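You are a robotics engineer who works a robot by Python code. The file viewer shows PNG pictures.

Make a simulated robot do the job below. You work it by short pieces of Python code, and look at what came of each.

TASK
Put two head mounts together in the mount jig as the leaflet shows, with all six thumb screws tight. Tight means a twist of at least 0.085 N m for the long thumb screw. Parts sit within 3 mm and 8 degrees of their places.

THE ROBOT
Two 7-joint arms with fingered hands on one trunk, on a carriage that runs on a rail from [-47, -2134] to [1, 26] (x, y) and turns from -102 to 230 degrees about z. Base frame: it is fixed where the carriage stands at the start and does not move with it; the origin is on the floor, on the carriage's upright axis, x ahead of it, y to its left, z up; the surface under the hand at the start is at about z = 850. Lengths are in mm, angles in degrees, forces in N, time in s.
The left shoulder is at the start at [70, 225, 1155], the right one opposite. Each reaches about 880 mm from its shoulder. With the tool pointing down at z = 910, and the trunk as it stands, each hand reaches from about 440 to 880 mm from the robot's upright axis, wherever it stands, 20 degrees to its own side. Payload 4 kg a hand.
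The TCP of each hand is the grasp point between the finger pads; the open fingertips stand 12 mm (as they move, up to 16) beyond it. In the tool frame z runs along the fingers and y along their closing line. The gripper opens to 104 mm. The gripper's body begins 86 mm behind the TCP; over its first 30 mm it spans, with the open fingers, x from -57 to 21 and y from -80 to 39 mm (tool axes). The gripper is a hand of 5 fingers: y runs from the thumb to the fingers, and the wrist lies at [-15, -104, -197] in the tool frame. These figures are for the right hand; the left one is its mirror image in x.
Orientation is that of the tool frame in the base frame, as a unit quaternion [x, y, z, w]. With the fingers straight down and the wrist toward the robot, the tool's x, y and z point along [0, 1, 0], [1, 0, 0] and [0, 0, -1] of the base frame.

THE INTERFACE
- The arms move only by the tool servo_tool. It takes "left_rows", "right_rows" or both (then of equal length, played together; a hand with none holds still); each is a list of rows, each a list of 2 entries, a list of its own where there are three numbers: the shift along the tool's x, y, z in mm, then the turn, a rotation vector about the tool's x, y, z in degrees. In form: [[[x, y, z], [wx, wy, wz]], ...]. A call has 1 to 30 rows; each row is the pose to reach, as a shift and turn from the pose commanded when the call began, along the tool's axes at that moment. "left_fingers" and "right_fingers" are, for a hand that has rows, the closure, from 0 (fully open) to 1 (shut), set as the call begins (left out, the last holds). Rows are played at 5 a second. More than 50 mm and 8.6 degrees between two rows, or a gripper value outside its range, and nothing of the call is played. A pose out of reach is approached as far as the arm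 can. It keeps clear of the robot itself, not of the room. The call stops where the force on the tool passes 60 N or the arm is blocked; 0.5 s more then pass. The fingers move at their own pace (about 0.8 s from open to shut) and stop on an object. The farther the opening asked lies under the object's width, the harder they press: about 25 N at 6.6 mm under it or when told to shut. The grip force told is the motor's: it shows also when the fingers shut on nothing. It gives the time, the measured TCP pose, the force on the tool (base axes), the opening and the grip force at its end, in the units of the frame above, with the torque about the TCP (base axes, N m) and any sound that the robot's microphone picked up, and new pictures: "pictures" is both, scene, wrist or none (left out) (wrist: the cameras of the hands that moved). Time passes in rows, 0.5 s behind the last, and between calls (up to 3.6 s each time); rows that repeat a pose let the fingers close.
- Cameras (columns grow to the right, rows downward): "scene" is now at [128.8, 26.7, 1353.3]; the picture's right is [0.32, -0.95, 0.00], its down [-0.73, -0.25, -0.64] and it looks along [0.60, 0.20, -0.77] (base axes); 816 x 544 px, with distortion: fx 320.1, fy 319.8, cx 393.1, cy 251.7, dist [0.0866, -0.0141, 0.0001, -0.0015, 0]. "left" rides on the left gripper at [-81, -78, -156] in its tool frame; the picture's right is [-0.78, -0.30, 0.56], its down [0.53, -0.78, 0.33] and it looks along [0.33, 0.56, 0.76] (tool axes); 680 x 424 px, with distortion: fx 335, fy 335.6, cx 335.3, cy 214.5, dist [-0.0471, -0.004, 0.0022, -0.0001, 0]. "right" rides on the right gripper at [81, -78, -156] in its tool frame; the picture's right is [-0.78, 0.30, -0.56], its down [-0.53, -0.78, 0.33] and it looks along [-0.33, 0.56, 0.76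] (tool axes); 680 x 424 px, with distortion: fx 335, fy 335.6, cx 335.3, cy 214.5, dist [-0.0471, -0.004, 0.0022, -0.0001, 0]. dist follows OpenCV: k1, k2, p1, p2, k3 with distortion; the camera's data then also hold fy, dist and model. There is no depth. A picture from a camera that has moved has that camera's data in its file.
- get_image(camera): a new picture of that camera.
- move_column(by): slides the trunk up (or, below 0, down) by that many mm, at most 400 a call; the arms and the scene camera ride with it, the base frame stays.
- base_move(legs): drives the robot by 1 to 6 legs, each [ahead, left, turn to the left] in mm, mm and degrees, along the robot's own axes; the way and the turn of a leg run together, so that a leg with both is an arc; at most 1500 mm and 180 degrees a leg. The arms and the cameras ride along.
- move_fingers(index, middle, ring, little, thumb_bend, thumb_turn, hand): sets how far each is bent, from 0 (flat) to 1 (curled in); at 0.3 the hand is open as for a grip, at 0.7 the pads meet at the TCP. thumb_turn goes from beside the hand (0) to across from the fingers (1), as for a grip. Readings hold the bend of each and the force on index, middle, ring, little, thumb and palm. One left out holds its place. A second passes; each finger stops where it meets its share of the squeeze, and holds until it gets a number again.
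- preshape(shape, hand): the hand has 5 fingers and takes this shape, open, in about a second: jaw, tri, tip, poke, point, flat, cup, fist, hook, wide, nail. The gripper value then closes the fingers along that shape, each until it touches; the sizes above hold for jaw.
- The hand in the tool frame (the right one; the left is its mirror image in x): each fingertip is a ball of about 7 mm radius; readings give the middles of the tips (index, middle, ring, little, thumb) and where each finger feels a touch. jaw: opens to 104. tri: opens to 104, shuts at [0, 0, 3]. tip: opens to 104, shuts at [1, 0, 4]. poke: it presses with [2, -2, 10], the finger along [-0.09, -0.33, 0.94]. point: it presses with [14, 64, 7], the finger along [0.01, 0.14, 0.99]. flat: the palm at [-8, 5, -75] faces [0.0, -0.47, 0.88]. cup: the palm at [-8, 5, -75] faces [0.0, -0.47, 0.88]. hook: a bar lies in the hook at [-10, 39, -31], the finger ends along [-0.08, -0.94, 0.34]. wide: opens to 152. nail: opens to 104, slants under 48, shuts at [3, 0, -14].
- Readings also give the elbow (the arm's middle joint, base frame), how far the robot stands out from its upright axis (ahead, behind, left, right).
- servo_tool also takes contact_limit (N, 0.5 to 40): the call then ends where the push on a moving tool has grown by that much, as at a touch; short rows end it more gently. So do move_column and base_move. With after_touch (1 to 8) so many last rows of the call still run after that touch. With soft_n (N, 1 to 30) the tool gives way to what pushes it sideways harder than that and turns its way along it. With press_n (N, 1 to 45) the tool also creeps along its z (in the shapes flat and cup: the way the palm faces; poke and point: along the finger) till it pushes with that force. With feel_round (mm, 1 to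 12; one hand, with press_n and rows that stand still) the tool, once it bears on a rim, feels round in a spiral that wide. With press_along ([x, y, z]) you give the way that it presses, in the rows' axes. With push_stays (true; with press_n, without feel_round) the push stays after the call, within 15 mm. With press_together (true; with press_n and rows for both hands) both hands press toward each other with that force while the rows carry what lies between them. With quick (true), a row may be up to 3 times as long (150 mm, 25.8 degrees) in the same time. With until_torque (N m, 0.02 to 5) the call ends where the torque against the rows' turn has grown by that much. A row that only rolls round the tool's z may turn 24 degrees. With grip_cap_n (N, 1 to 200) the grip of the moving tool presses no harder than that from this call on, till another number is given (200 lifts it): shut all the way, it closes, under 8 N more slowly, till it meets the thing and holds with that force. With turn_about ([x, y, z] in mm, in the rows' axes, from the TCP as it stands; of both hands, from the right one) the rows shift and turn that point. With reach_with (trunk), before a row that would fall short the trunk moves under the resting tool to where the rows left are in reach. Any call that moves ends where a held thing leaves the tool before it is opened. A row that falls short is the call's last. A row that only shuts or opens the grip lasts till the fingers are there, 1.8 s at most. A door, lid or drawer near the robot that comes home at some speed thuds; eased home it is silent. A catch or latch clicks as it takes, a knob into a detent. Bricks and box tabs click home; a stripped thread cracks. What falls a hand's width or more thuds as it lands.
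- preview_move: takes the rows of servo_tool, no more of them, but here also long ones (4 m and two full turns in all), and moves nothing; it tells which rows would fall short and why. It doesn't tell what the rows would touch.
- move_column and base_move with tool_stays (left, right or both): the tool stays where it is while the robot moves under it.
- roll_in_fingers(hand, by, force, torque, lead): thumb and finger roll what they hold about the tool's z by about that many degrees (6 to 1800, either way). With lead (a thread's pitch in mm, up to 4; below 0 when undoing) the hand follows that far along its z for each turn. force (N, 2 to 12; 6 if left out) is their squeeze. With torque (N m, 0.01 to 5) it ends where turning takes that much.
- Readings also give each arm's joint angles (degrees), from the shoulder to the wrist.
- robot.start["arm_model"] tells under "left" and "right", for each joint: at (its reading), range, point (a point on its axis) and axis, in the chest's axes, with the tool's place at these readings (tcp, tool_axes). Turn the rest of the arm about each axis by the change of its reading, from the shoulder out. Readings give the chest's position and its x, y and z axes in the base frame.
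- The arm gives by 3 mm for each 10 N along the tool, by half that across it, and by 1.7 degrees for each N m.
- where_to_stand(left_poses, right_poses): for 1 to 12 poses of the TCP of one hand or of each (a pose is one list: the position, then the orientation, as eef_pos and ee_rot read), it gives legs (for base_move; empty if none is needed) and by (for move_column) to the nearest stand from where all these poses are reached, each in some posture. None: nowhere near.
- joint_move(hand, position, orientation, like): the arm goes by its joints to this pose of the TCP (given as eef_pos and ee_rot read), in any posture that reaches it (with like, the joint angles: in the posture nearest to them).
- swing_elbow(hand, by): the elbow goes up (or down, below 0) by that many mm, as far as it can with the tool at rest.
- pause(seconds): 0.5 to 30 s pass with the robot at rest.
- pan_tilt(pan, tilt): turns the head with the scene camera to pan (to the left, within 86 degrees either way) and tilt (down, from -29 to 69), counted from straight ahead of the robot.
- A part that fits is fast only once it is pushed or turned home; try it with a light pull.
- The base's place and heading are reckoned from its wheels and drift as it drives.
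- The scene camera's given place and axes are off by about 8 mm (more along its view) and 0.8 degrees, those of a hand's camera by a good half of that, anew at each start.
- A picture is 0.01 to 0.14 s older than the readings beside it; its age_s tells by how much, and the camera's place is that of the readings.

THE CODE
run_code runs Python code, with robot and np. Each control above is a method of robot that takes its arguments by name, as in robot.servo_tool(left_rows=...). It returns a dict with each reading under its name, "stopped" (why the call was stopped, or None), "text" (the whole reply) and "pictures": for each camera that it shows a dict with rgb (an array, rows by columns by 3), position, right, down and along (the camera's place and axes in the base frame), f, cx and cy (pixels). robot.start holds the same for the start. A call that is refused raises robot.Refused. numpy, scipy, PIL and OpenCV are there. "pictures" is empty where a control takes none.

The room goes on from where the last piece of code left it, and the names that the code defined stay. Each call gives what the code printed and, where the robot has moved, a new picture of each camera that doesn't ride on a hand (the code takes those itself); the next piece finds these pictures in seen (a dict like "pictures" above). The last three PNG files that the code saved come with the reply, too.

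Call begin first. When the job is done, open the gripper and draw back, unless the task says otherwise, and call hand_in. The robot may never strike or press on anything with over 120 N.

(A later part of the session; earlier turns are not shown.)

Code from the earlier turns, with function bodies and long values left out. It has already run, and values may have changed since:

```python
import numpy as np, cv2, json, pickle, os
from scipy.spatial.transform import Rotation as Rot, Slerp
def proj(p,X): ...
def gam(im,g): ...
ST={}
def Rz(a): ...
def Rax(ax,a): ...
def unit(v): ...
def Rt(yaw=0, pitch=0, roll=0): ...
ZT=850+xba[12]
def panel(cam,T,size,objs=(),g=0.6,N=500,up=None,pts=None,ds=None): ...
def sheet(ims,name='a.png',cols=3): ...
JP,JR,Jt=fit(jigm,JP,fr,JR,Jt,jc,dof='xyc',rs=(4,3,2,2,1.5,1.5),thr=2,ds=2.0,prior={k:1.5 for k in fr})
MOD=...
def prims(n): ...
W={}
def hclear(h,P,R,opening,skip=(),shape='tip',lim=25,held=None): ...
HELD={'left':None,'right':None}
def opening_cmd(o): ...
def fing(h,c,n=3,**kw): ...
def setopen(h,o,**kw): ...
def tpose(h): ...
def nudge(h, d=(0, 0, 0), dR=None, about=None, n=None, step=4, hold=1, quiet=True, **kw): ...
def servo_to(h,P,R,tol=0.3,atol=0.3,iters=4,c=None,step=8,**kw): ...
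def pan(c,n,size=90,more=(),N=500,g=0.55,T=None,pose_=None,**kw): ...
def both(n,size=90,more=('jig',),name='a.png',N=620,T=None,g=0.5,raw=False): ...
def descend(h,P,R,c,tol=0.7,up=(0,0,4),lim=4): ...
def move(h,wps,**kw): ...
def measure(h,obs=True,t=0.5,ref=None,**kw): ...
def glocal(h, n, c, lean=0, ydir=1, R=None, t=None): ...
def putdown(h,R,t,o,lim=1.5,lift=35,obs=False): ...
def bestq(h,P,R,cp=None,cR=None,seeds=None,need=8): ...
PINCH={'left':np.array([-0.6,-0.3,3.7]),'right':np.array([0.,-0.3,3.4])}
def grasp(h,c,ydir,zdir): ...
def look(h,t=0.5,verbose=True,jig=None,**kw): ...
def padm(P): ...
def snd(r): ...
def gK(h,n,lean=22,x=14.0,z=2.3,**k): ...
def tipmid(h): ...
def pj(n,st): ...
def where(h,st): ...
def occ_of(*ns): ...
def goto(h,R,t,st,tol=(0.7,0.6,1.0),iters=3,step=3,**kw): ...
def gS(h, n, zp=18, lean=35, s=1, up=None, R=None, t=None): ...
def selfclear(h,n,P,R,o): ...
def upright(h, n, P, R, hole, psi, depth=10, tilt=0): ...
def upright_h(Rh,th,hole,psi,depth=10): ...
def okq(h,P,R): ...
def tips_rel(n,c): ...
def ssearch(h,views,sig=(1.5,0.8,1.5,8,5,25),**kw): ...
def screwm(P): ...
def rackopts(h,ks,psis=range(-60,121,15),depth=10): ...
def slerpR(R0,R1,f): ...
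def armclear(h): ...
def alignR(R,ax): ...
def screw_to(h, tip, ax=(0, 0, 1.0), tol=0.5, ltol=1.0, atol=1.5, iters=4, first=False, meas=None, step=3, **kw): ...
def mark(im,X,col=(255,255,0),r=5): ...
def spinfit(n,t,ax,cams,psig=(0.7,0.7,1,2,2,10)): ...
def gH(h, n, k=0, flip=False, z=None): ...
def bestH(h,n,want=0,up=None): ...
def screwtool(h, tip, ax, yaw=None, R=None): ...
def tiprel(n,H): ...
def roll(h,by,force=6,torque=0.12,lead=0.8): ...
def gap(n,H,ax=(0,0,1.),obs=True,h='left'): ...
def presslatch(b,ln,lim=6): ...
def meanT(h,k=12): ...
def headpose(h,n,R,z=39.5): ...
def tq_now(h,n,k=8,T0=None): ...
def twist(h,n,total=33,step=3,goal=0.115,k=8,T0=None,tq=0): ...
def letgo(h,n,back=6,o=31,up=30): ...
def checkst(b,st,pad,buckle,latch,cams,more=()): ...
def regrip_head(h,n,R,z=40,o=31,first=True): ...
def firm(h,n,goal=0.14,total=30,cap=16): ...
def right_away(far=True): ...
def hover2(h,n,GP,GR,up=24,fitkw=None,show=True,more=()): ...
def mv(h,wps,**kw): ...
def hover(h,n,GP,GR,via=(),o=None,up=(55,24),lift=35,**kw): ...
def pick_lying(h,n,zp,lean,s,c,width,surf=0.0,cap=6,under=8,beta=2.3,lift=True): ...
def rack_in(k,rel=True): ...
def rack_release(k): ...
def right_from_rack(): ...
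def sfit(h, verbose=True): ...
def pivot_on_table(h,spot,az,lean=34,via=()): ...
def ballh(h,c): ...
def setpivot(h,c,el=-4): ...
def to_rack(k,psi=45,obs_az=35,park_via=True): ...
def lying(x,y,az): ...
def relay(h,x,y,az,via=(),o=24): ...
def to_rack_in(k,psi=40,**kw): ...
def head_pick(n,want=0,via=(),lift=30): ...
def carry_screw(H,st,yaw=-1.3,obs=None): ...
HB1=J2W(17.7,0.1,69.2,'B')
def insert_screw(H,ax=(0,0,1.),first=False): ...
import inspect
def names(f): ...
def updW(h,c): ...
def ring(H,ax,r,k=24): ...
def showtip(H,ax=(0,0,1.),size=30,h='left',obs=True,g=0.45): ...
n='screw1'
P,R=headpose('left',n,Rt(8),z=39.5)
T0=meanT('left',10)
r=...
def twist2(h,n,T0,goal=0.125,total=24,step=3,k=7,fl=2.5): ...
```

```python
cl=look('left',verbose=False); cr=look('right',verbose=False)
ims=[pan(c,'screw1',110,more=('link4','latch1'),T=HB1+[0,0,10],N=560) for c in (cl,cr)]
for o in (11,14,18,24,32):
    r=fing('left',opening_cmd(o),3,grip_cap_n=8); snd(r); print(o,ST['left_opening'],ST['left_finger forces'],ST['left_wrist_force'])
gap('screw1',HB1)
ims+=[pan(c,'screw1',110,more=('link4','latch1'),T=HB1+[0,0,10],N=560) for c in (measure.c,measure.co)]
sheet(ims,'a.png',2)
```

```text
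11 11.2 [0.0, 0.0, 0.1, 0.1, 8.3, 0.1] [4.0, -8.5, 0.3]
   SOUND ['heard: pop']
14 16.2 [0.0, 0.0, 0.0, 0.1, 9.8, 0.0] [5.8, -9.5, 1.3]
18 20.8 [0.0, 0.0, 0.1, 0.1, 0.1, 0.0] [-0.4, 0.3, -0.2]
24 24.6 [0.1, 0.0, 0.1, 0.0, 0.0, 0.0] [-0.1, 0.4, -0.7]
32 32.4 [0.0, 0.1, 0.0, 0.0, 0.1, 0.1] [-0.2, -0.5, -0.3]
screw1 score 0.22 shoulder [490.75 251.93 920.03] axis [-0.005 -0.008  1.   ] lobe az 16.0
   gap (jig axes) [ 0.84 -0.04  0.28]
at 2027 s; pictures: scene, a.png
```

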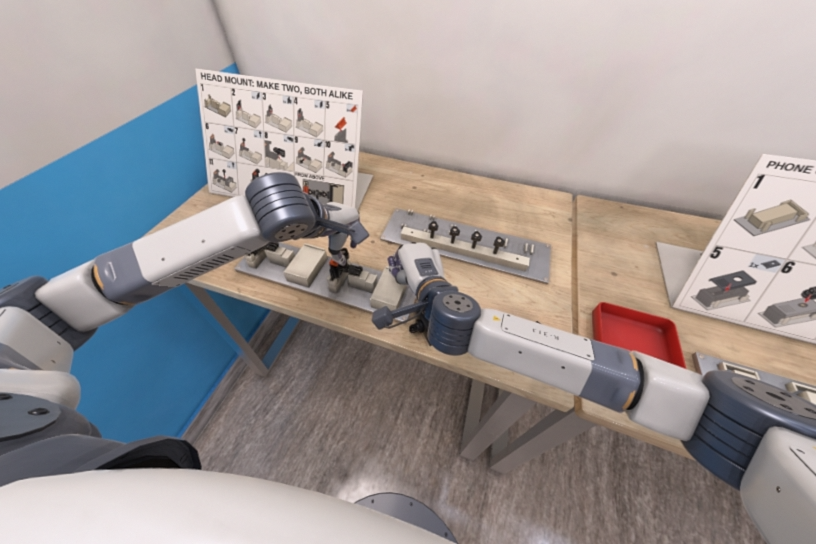

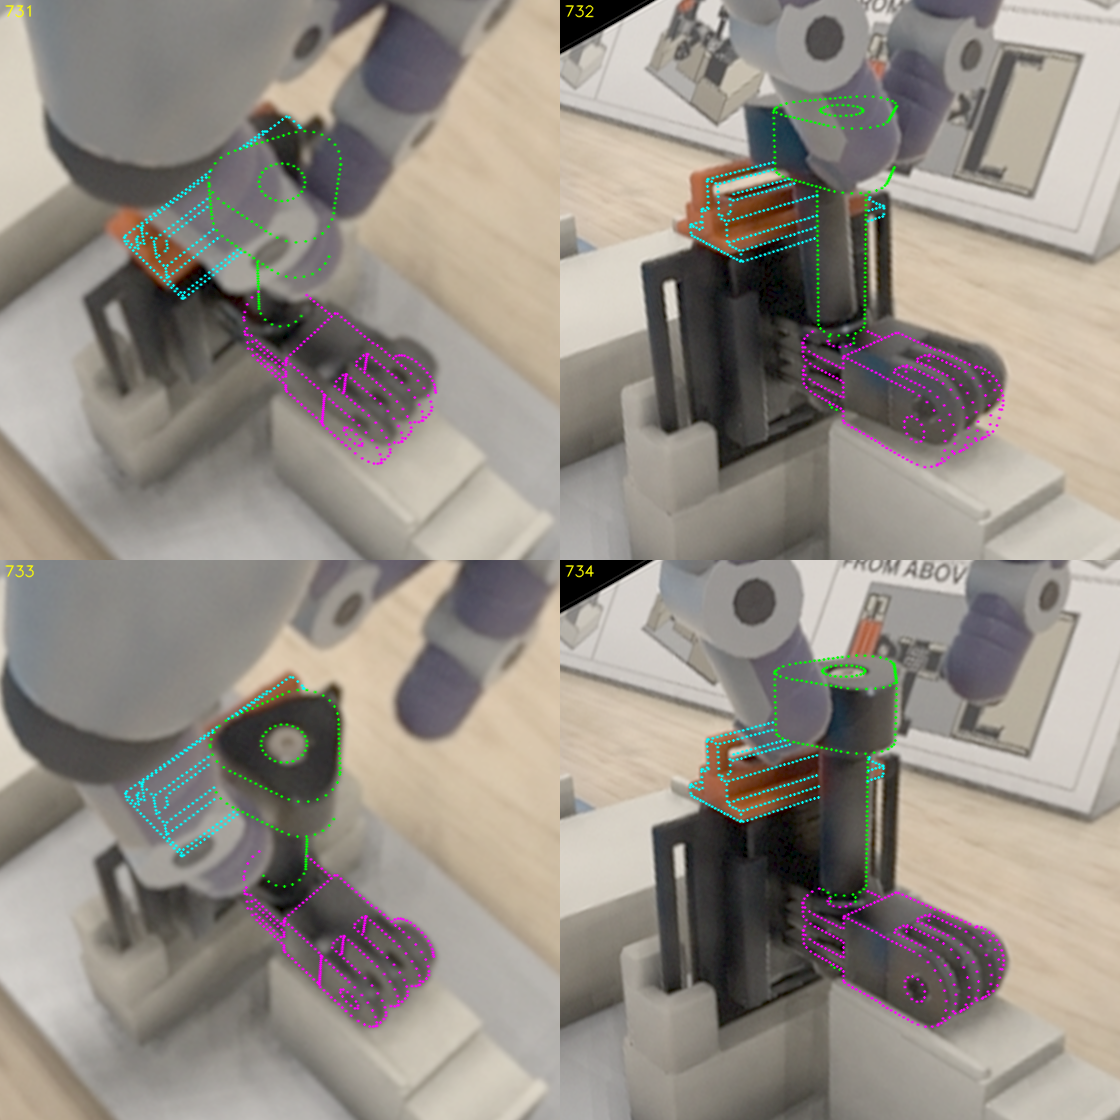

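```python
nudge('left',(0,0,22),step=6)
setopen('left',50)
gap('screw1',HB1)
c=measure.c
R,t=W['screw1']
top=t+R[:,2]*43.9
im=panel(c,top,40,N=600,g=0.6)
def topview(c,T,size=40,N=600,g=0.6,ax=(0,0,1.),e1=None):
    ax=unit(np.array(ax,float)); e1=np.array([0,-1,0.]) if e1 is None else np.array(e1,float); e2=np.cross(ax,e1)
    s=(np.arange(N)-N/2+0.5)*size/N
    X=T+s[None,:,None]*e1-s[:,None,None]*e2
    uv=proj(c,X.reshape(-1,3)).reshape(N,N,2).astype(np.float32)
    return gam(cv2.remap(c['rgb'],uv[...,0],uv[...,1],cv2.INTER_CUBIC),g).copy()
tv=topview(c,top)
for a in range(0,360,10):
    d=np.array([-np.sin(np.radians(a)),-np.cos(np.radians(a))])
    cv2.line(tv,tuple((300+d*220).astype(int)),tuple((300+d*(260 if a%30==0 else 235)).astype(int)),(255,255,0),1)
sheet([tv,pan(c,'screw1',60,more=('latch1',),N=600,T=top-[0,0,10]),pan(measure.co,'screw1',90,more=('latch1','buckle2','base2'),N=600,T=HB1+[0,8,10]),panel(measure.co,HB1+[0,8,10],90,g=0.5,N=600)],'a.png',2)
```

```text
screw1 score 0.28 shoulder [490.82 251.97 919.98] axis [ 0.009 -0.009  1.   ] lobe az 11.5
   gap (jig axes) [0.8  0.03 0.23]
at 2030 s; pictures: scene, a.png
```

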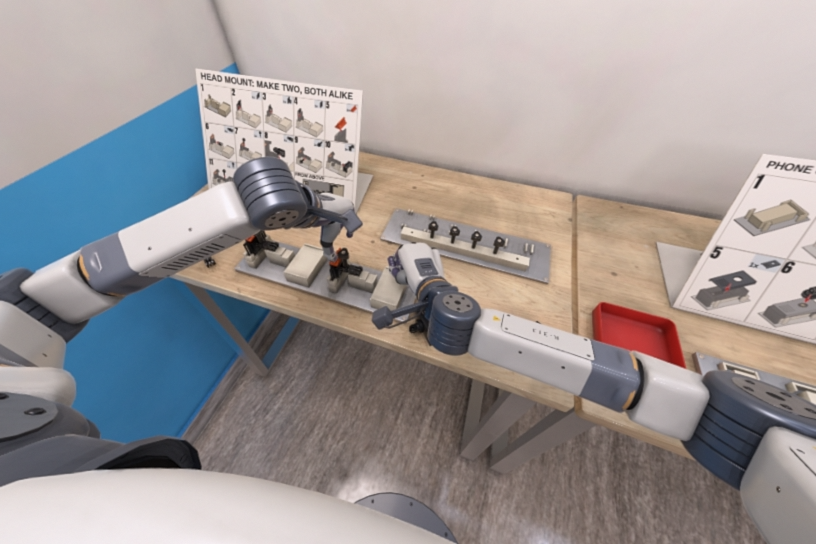

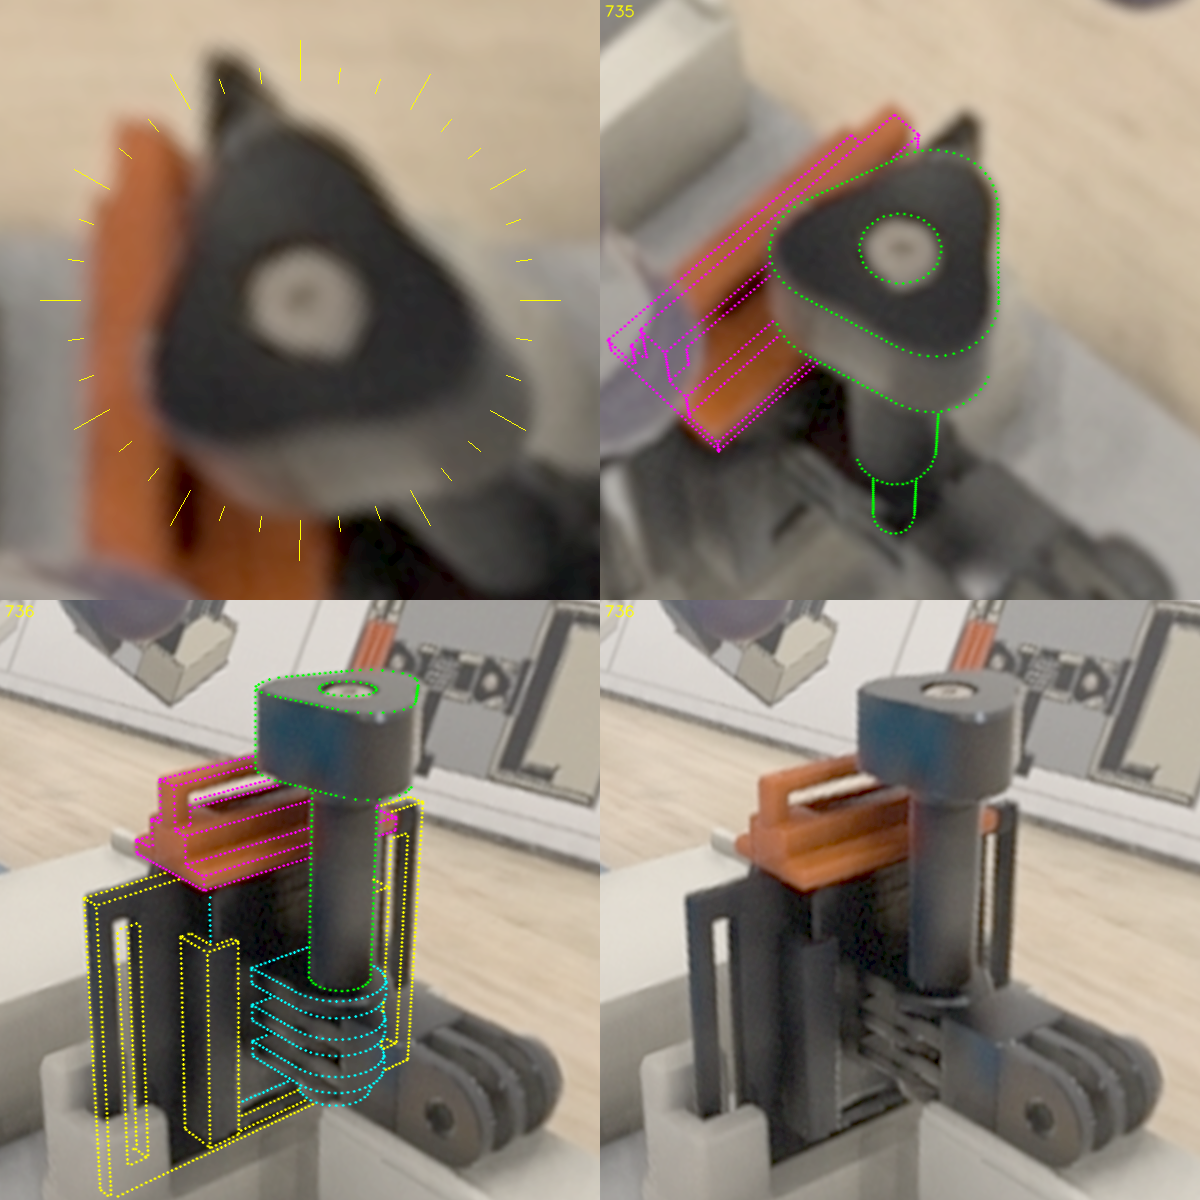

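```python
n='screw1'
R,t=W[n]; hd=t+R[:,2]*40
W[n]=(Rot.from_rotvec(np.cross(R[:,2],[0,0,1.])).as_matrix()@R, np.r_[hd[:2],t[2]])
P,R=headpose('left',n,Rt(25),z=40.5); P=P+R[:,0]*1.5
print(hclear('left',P,R,30,skip=('screw1',))[:2], okq('left',P,R) if False else '')
setopen('left',31)
move('left',[(P+[0,0,22],R)],step=6,astep=5)
c=servo_to('left',P+[0,0,14],R,tol=1,atol=1,iters=2)
c=look('left',verbose=False)
descend('left',P,R,c,tol=0.6)
T0=meanT('left',10); print(T0)
r=fing('left',opening_cmd(14),8,grip_cap_n=22); snd(r)
print(ST['left_finger forces'],ST['left_touch'],ST['left_opening'],ST['left_mean force'],[ST['left_fingertips'][i] for i in (0,4)])
cl=look('left',verbose=False); cr=look('right',verbose=False)
sheet([pan(c,'screw1',90,more=('link4','latch1'),T=HB1+[0,0,20],N=560) for c in (cl,cr)],'a.png',2)
```

```text
[(2.7, 'index', 'latch1'), (12.8, 'index', 'base2')] 
  path: near [] margin 16 q [47, 55, -55, 128, 33, -98, 81] 
   servo 737 n 725 err [ 0.57  0.98 -8.66] 0.46
   servo 738 n 700 err [ 0.41 -1.23 -0.89] 0.37
   servo end 739 [-0.21  0.1   0.4 ] 0.3
   servo 741 n 652 err [-0.15  0.66 -4.14] 0.58
   servo 742 n 641 err [-0.29  0.46  0.11] 0.29
(array([0.003, 0.008, 0.012]), array([-0.23,  0.14,  0.14]), array([0.005, 0.006, 0.005]))
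[16.1, 0.0, 0.0, 0.0, 16.1, 0.1] [[-1.4, 11.1, 2.8], None, None, None, [-0.5, -10.0, 1.5]] 17.1 [0.01, 0.2, 0.07] [[-0.6, 14.2, 3.4], [0.9, -15.0, 1.3]]
at 2048 s; pictures: scene, a.png
```

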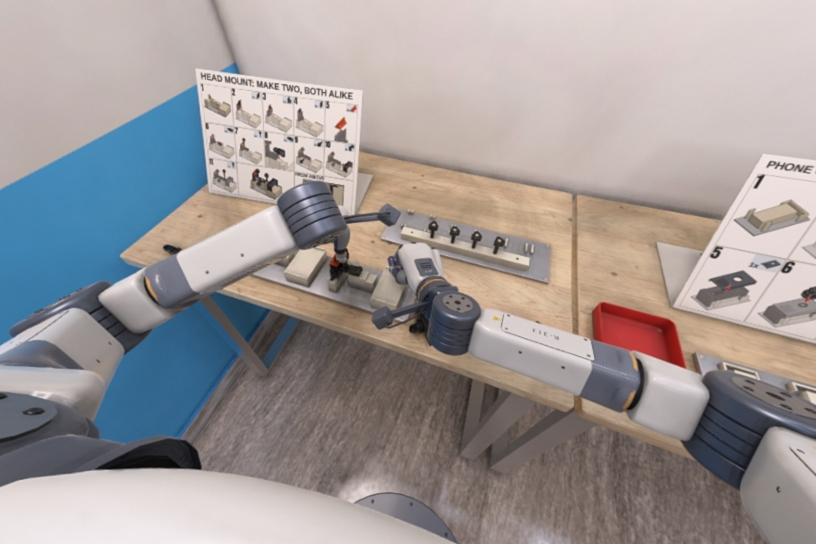

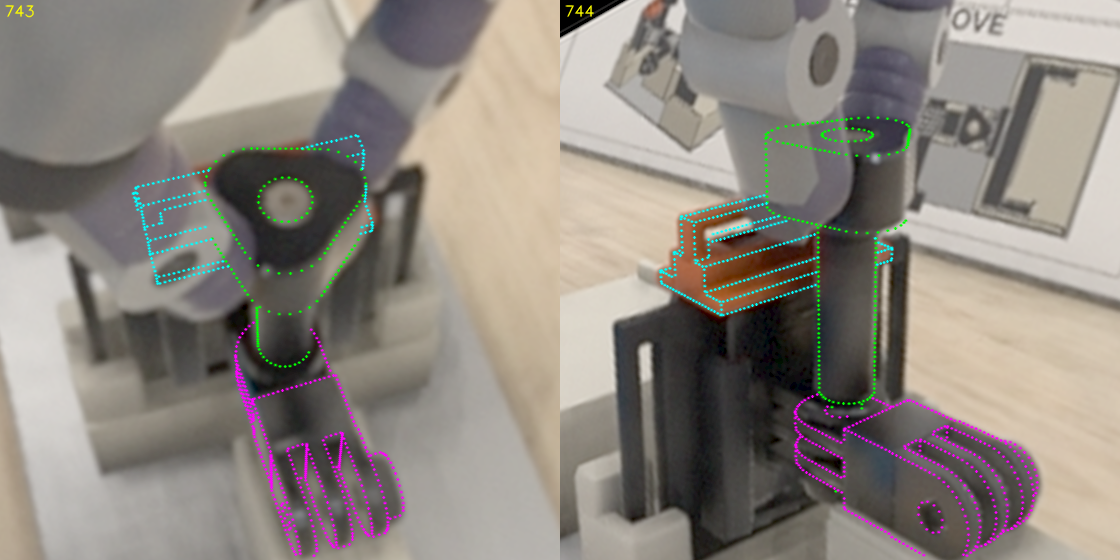

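```python
tq,done=twist2('left',n,T0,goal=0.125,total=30,k=5)
if tq>0.1:
    T,F,s=meanT('left',10); print('held',(T-T0[0]),F,s)
cl=look('left',verbose=False); cr=look('right',verbose=False)
sheet([pan(c,'screw1',90,more=('link4','latch1'),T=HB1+[0,0,20],N=560) for c in (cl,cr)],'a.png',2)
```

```text
turned 3 torque -0.038 F [ 0.6 -0.4  0.1] ff [8.2, 8.5] open 17.4 tips [[-1.4, 15.3, 4.3], [-0.9, -15.9, 3.3]]
   turned 6 torque -0.006 F [-0.1 -0.4  0.2] ff [12.1, 12.0] open 16.7 tips [[0.2, 14.3, 4.1], [-1.2, -14.6, 3.4]]
   turned 9 torque 0.012 F [ 0.8 -0.2 -0.1] ff [8.2, 7.8] open 15.8 tips [[0.3, 13.8, 4.4], [0.5, -16.0, 3.1]]
   turned 12 torque 0.030 F [ 0.6  0.1 -0.4] ff [8.6, 7.8] open 16.9 tips [[0.4, 15.0, 4.0], [0.6, -16.0, 2.8]]
   turned 15 torque 0.064 F [-0.   0.4  0.1] ff [11.5, 10.3] open 17.4 tips [[0.6, 13.9, 3.0], [-1.6, -15.7, 2.5]]
   turned 18 torque 0.106 F [0.2 0.3 0.1] ff [8.8, 6.9] open 15.6 tips [[-1.2, 13.4, 2.9], [1.1, -15.8, 3.1]]
   turned 20 torque 0.076 F [0.5 1.  0.7] ff [6.8, 6.2] open 16.2 tips [[-1.0, 14.5, 3.5], [0.5, -15.8, 2.9]]
   turned 23 torque 0.084 F [-0.2  0.8  0. ] ff [10.7, 10.2] open 16.5 tips [[0.3, 14.3, 3.0], [0.4, -14.9, 3.2]]
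   turned 26 torque 0.134 F [0.8 1.4 0.6] ff [11.3, 9.1] open 16.7 tips [[-1.3, 13.7, 3.5], [-1.0, -16.5, 3.0]]
held [ 0.017 -0.03   0.115] [0.69 1.3  0.16] [0.003 0.004 0.005]
at 2085 s; pictures: scene, a.png
```

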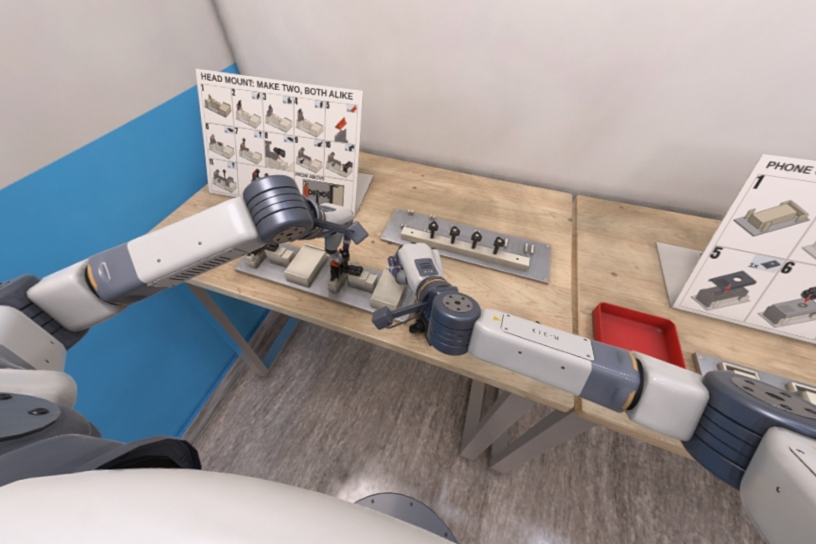

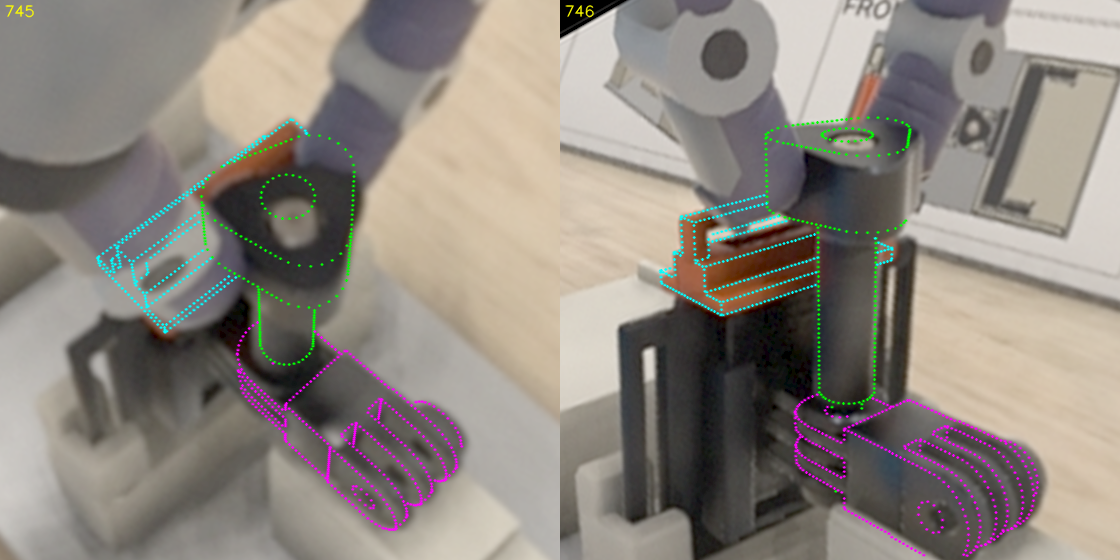

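```python
def letgo2(h,n,back=8,o=32,up=22,d=(0,0,0)):
    ax=W[n][0][:,2]; P,R=tpose(h)
    r=nudge(h,d,Rax(ax,back),about=P+R@PINCH[h],n=3,hold=1); snd(r)
    r=fing(h,opening_cmd(o),5,grip_cap_n=10); snd(r); HELD[h]=None
    r=nudge(h,ax*up,step=6); snd(r)
print(HELD)
letgo2('left','screw1',d=(0.7,1.3,0))
setopen('left',50)
gap('screw1',HB1)
both('screw1',100,more=('link4','latch1'),T=HB1+[0,0,10],raw=True,N=560)
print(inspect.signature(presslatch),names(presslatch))
```

```text
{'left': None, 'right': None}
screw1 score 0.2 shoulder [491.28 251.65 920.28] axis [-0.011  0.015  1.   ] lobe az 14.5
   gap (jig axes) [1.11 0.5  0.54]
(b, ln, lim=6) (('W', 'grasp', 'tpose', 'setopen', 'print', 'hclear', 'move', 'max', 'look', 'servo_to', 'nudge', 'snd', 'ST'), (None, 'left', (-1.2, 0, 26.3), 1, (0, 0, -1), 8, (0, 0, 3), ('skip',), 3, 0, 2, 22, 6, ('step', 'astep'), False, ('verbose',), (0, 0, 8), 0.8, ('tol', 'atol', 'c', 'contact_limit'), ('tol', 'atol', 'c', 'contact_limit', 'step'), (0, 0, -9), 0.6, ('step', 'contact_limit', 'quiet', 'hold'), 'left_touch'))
at 2091 s; pictures: scene, a.png
```

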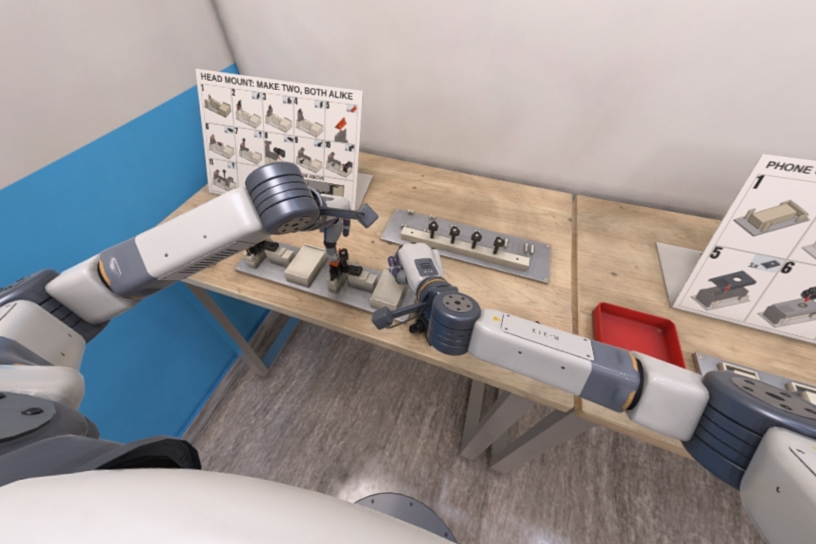

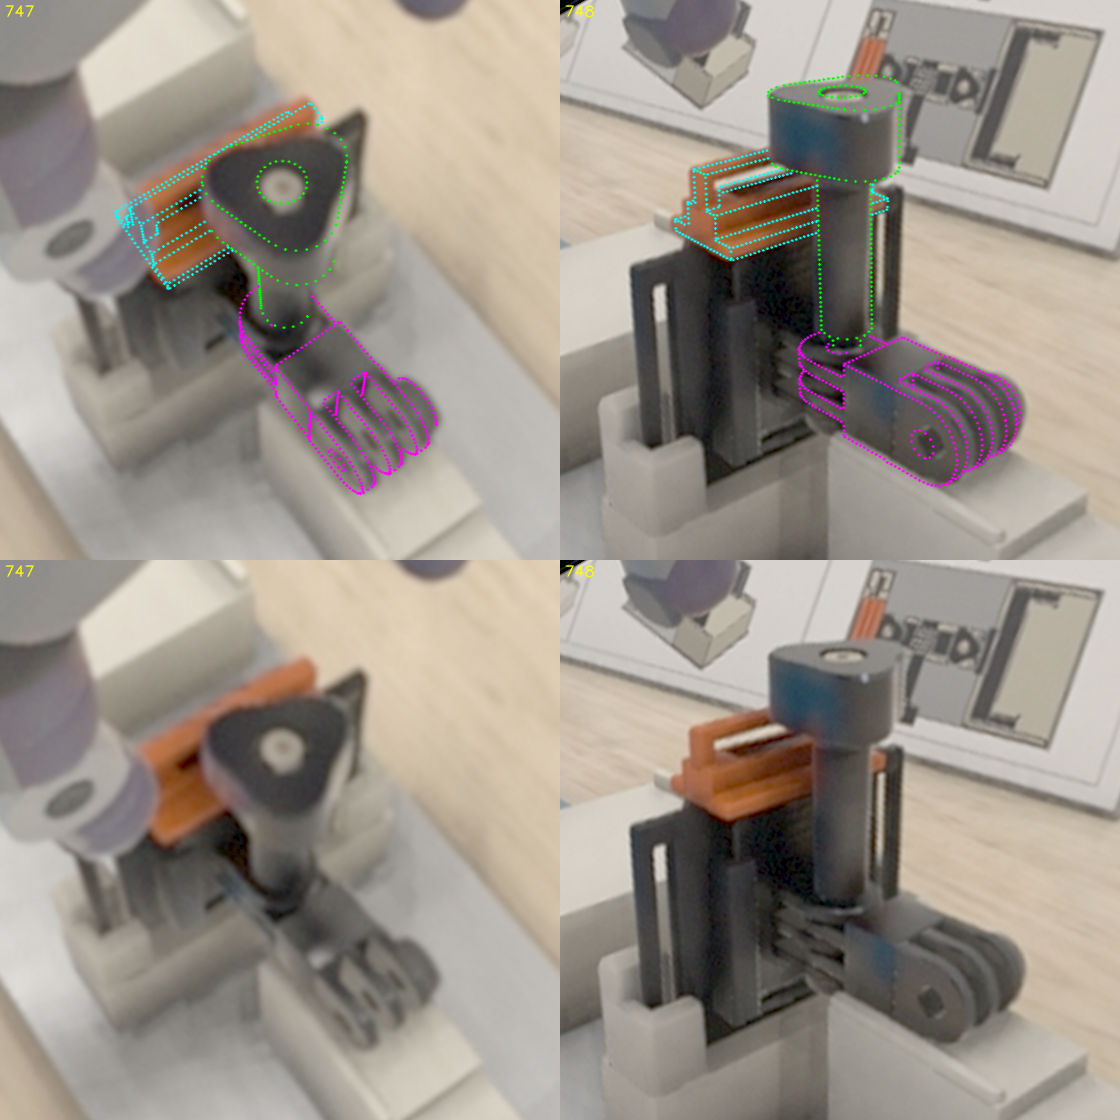

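```python
W['screw1']=(Rz(6)@np.eye(3) if False else W['screw1'][0],HB1+JR@np.array([0.7,0,0.2]))
R,t=W['screw1']; W['screw1']=(Rot.from_rotvec(np.cross(R[:,2],[0,0,1.])).as_matrix()@R,t)
nudge('left',(0,0,15),step=8)
presslatch('base2','latch1')
```

```text
[(-0.1, 'thumb', 'screw1'), (2.1, 'index', 'screw1'), (9.4, 'thumb', 'base2')]
  path: near [] margin 15 q [30, 59, -31, 128, 43, -82, 46] 
   servo 749 n 604 err [ -1.36  -0.73 -27.48] 0.36
   servo 750 n 465 err [0.4  0.6  0.21] 0.4
   servo 750 n 465 err [ 0.4   0.6  -7.79] 0.4
   servo 751 n 462 err [0.33 0.59 0.46] 0.27
   servo 752 n 463 err [-0.93  0.26  0.32] 0.25
   servo 753 n 466 err [ 0.34 -0.58  0.45] 0.33
   servo end 754 [-0.01 -0.03 -0.14] 0.46
t=2105.5 stop=stopped in row 13 (left hand): the force on the tool changed by as much as was asked | left p=[490.3, 269.6, 961.7] F=[-0.5, 0.5, 1.3] T=[-0.03, 0.02, 0.01] open=9.5 grip=0.1 ff=[0.3, 0.1, 0.0, 0.0, 0.2, 0.0]
   heard: snap
   SOUND ['heard: snap']
[[-2.2, 10.5, 4.3], None, None, None, [1.2, -10.4, 3.2]]
at 2105 s; pictures: scene
```

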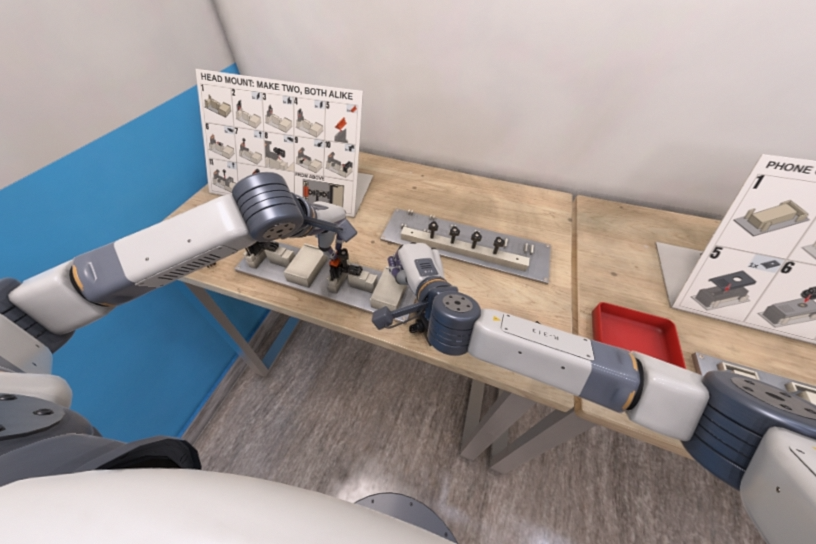

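```python
nudge('left',(0,0,40),step=8)
import types
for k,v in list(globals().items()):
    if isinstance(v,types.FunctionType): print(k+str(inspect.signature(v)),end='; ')
print()
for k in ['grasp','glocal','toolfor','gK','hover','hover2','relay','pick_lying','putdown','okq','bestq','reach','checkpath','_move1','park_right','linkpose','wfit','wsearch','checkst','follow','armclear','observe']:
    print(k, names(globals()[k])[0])
```

```text
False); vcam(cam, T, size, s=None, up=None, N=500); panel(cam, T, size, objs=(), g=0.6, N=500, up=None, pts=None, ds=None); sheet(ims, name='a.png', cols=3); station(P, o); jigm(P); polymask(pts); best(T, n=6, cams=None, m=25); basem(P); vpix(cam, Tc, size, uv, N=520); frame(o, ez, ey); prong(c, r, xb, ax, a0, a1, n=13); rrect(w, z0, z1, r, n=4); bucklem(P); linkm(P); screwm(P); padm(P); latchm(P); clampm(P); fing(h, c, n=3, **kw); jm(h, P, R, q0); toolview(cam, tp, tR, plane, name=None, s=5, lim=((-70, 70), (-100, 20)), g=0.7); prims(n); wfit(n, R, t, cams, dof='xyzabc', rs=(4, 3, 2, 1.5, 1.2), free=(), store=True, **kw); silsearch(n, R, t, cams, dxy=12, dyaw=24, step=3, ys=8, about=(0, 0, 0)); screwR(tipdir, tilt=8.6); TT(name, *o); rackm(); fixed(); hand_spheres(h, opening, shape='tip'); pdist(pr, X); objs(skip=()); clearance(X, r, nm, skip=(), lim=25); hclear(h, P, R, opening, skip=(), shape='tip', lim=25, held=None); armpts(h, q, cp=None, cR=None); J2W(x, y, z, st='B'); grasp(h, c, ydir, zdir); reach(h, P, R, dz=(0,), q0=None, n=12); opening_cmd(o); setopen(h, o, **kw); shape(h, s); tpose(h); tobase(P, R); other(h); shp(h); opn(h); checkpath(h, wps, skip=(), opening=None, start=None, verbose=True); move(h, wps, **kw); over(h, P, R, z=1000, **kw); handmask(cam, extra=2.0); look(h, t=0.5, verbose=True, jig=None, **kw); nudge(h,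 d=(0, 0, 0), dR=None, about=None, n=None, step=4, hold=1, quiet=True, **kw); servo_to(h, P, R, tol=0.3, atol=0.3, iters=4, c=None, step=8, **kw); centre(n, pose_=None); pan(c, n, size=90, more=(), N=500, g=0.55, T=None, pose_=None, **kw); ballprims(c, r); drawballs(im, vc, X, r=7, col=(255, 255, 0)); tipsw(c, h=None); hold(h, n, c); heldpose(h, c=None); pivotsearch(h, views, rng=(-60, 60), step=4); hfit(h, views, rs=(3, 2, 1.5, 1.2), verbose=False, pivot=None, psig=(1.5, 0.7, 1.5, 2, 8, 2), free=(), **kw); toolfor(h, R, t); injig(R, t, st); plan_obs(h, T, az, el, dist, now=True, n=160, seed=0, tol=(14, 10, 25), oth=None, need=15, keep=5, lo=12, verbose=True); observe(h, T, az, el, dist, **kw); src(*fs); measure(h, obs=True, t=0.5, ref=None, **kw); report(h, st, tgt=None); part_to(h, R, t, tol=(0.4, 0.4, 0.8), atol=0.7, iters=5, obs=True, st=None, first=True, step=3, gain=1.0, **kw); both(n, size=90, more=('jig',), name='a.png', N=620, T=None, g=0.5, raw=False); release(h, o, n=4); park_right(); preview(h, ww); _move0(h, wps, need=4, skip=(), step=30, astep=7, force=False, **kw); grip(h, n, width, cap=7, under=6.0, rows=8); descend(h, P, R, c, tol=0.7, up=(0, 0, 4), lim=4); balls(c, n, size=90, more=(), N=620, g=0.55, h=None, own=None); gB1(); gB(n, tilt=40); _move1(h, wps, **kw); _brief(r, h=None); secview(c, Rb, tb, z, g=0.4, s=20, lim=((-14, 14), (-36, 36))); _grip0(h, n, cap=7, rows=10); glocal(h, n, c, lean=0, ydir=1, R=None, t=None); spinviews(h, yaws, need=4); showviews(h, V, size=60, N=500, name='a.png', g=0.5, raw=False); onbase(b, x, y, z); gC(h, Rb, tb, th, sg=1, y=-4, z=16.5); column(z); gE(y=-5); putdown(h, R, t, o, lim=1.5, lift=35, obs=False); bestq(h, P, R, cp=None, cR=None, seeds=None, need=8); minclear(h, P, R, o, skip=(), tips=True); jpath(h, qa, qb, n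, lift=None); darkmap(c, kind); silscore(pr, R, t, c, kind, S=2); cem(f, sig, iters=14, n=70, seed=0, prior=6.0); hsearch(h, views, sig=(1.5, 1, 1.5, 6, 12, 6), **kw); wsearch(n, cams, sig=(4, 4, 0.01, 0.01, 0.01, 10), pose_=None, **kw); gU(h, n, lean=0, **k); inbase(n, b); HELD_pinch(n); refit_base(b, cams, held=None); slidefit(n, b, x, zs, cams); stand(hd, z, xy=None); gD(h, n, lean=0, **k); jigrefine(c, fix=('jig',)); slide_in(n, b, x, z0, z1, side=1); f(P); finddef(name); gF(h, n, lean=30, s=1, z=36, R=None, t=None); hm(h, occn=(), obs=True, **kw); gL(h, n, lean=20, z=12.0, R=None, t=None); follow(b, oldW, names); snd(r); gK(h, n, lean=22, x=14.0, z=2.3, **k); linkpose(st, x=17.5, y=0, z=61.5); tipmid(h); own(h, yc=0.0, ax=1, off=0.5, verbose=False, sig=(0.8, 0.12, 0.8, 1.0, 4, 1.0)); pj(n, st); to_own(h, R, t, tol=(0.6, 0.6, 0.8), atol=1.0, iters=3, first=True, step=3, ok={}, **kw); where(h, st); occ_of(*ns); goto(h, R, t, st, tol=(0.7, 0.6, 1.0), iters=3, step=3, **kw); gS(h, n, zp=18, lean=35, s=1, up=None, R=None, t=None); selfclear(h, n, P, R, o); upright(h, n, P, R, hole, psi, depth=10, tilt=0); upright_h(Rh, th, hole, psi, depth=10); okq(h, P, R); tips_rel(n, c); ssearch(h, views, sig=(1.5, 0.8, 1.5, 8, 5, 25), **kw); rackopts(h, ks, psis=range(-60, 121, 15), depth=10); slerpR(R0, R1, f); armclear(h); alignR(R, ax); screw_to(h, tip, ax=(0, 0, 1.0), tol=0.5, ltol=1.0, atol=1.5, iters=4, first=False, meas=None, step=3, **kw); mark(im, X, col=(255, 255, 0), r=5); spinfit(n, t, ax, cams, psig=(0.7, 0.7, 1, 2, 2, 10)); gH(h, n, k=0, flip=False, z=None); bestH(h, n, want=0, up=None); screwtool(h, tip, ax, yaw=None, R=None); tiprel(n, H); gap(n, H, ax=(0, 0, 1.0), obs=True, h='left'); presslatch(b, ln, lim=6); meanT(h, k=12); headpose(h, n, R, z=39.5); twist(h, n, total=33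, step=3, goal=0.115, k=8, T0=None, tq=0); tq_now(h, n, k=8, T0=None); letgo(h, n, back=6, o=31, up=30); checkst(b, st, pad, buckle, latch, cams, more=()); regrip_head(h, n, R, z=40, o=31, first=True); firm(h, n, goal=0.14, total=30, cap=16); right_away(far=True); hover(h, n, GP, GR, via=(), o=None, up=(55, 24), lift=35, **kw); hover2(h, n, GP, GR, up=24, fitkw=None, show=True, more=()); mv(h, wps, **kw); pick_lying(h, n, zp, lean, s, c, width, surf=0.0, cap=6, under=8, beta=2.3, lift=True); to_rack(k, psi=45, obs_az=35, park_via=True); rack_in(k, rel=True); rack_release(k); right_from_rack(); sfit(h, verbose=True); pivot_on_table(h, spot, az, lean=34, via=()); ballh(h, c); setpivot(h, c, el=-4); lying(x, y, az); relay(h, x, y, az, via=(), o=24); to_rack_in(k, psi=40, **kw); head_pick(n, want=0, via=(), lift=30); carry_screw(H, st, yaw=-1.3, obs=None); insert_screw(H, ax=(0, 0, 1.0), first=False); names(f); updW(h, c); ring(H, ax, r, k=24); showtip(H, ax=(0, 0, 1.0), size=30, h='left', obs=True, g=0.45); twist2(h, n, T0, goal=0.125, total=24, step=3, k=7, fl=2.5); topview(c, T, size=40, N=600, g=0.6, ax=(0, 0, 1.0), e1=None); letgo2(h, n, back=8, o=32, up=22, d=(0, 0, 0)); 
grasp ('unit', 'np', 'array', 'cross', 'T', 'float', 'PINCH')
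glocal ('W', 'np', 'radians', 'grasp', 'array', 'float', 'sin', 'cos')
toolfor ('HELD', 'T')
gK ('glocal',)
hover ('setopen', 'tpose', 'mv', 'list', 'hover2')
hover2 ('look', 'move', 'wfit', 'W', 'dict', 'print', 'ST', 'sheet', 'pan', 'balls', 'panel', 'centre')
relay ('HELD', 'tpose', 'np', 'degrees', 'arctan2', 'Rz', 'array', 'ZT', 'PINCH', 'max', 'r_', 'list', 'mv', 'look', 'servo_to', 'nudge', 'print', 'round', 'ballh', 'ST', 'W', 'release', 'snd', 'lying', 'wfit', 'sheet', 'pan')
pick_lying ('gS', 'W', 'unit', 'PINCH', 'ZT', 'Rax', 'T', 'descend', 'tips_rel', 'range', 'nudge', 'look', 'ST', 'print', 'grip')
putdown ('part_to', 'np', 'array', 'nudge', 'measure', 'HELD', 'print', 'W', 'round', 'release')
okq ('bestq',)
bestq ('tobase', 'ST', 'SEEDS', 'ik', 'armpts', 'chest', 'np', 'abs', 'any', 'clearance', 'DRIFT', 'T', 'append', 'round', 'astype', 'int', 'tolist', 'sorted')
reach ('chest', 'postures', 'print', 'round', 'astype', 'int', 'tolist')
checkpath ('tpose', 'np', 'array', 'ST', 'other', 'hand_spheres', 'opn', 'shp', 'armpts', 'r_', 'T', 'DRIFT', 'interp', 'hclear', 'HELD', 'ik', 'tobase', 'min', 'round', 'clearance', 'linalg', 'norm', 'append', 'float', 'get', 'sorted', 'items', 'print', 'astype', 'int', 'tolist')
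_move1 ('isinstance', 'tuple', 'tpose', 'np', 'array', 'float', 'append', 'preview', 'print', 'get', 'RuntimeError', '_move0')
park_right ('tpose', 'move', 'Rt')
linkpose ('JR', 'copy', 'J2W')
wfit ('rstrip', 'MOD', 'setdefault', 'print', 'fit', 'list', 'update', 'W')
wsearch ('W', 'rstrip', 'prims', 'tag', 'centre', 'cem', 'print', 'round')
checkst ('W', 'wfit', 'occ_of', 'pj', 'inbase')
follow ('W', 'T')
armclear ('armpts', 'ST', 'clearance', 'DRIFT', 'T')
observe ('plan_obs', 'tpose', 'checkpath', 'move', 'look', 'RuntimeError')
at 2107 s; pictures: scene
```

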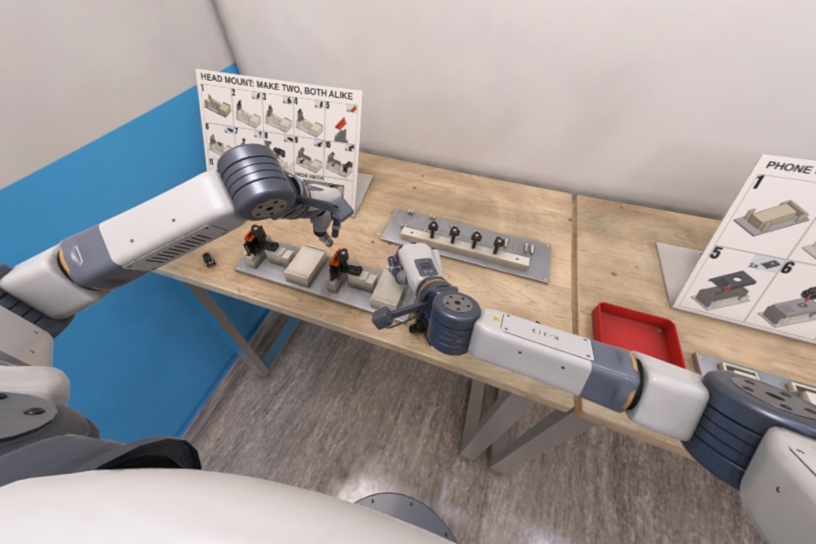

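```python
for k in ['link1','link2','link3','link4','clamp1','clamp2']:
    R,t=W[k]; print(k,t.round(1),R.round(2).tolist())
print(grasp('left',(0,0,0),(1,0,0),(0,0,-1)))
R,t=W['link1']
for lean,yd in ((0,1),(20,1),(20,-1)):
    P,G=glocal('left','link1',(14,0,2),lean=lean,ydir=yd); print(lean,yd,(R.T@(P-t)).round(1),(R.T@G).round(2).tolist())
P,G=gK('left','link1',lean=20); print((R.T@(P-t)).round(1),(R.T@G).round(2).tolist())
print(MOD['link'] if 'link' in MOD else MOD.keys())
for p in prims('link1'): print({k:(np.round(v,1).tolist() if hasattr(v,'shape') and np.size(v)<13 else (np.shape(v) if hasattr(v,'shape') else v)) for k,v in p.items()} if isinstance(p,dict) else p)
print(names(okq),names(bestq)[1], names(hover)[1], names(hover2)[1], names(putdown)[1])
```

```text
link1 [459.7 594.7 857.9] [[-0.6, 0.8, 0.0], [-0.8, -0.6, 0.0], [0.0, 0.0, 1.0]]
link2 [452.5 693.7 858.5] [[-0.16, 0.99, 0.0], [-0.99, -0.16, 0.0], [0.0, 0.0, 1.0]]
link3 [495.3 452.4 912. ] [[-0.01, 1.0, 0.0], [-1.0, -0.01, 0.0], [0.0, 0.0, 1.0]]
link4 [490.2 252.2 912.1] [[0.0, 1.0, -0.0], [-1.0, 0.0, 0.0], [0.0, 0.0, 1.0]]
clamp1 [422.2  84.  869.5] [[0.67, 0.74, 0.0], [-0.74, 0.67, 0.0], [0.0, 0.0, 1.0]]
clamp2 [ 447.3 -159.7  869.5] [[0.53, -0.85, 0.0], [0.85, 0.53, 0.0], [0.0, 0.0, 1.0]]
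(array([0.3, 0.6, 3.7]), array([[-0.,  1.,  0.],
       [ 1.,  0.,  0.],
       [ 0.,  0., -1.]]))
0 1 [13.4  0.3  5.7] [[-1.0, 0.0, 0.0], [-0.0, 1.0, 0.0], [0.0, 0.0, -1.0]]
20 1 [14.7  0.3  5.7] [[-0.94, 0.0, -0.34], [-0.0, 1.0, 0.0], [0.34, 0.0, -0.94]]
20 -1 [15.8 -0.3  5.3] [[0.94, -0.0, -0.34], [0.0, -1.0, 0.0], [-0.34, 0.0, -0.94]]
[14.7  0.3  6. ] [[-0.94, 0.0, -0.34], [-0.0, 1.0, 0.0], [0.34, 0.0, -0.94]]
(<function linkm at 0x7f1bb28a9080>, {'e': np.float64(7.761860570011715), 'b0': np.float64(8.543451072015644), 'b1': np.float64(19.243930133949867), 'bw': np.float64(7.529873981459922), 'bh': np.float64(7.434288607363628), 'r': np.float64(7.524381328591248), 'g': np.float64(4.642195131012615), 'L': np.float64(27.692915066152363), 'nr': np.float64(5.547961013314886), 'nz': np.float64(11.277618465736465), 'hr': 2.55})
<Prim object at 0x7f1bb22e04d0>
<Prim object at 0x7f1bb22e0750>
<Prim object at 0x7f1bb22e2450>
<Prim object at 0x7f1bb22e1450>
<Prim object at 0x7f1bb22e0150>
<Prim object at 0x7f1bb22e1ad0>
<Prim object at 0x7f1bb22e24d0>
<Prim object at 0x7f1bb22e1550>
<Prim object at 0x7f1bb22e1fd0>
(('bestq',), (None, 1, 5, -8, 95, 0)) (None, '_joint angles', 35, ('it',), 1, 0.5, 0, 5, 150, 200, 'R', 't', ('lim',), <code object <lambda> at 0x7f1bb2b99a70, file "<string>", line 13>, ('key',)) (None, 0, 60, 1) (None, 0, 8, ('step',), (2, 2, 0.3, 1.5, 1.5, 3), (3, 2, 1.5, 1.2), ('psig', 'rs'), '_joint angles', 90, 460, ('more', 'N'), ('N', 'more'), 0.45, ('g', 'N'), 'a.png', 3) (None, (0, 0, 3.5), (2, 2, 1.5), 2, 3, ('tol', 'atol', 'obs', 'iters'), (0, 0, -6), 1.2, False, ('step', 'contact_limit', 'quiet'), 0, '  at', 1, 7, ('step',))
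at 2107 s; pictures: none, as the robot has not moved
```

```python
def gEnd(h,n,a,s=1,y0=-0.5,z0=2.0,R=None,t=None,b=0):
    R=W[n][0] if R is None else R; t=W[n][1] if t is None else t
    a=np.radians(a)
    return grasp(h,t+R@np.array([13.85,y0,z0]),s*R[:,0],R@np.array([0,np.sin(a),-np.cos(a)]))
RX=Rax((1,0,0),-90)
def nutdown(x,y,yaw,tilt=0):
    # pose of the link lying nut down, centre of the link over x,y
    R=Rz(yaw)@Rax((0,1,0),-tilt)@RX
    c=np.array([x,y,ZT+7.5+13.85*np.sin(np.radians(tilt))])
    return R,c-R[:,0]*13.85
print(nutdown(0,0,0)[0].round(2))
print(ST['chest position'])
for n in ('link1','link2'):
    for s in (1,-1):
        for a in (35,45,55):
            P,R=gEnd('left',n,a,s)
            print(n,s,a,okq('left',P,R),hclear('left',P,R,56,skip=(n,))[:2])
```

```text
[[ 1.  0.  0.]
 [ 0.  0.  1.]
 [ 0. -1.  0.]]
[-0.2, 0.3, 1255.4]
link1 1 35 None [(0.3, 'thumb', 'table'), (2.1, 'index', 'table')]
link1 1 45 None [(0.6, 'thumb', 'table'), (2.1, 'index', 'table')]
link1 1 55 None [(1.0, 'thumb', 'table'), (2.2, 'index', 'table')]
link1 -1 35 (46, [-6, 23, 45, 94, 42, -61, 22]) [(0.3, 'thumb', 'table'), (2.0, 'index', 'table')]
link1 -1 45 (44, [-7, 21, 48, 91, 54, -57, 17]) [(0.6, 'thumb', 'table'), (2.0, 'index', 'table')]
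link1 -1 55 (44, [-22, 88, -34, 86, -87, -30, -112]) [(-6.6, 'little', 'table'), (0.2, 'ring', 'table')]
link2 1 35 None [(0.9, 'thumb', 'table'), (2.6, 'index', 'table')]
link2 1 45 None [(1.1, 'thumb', 'table'), (2.7, 'index', 'table')]
link2 1 55 None [(1.6, 'thumb', 'table'), (2.8, 'index', 'table')]
link2 -1 35 (46, [-20, 47, 26, 88, 24, -45, 86]) [(0.9, 'thumb', 'table'), (2.5, 'index', 'table')]
link2 -1 45 (45, [-21, 41, 30, 87, 26, -35, 83]) [(1.1, 'thumb', 'table'), (2.6, 'index', 'table')]
link2 -1 55 (45, [-21, 37, 32, 84, 31, -23, 79]) [(1.2, 'ring', 'table'), (1.6, 'thumb', 'table')]
at 2107 s; pictures: none, as the robot has not moved
```

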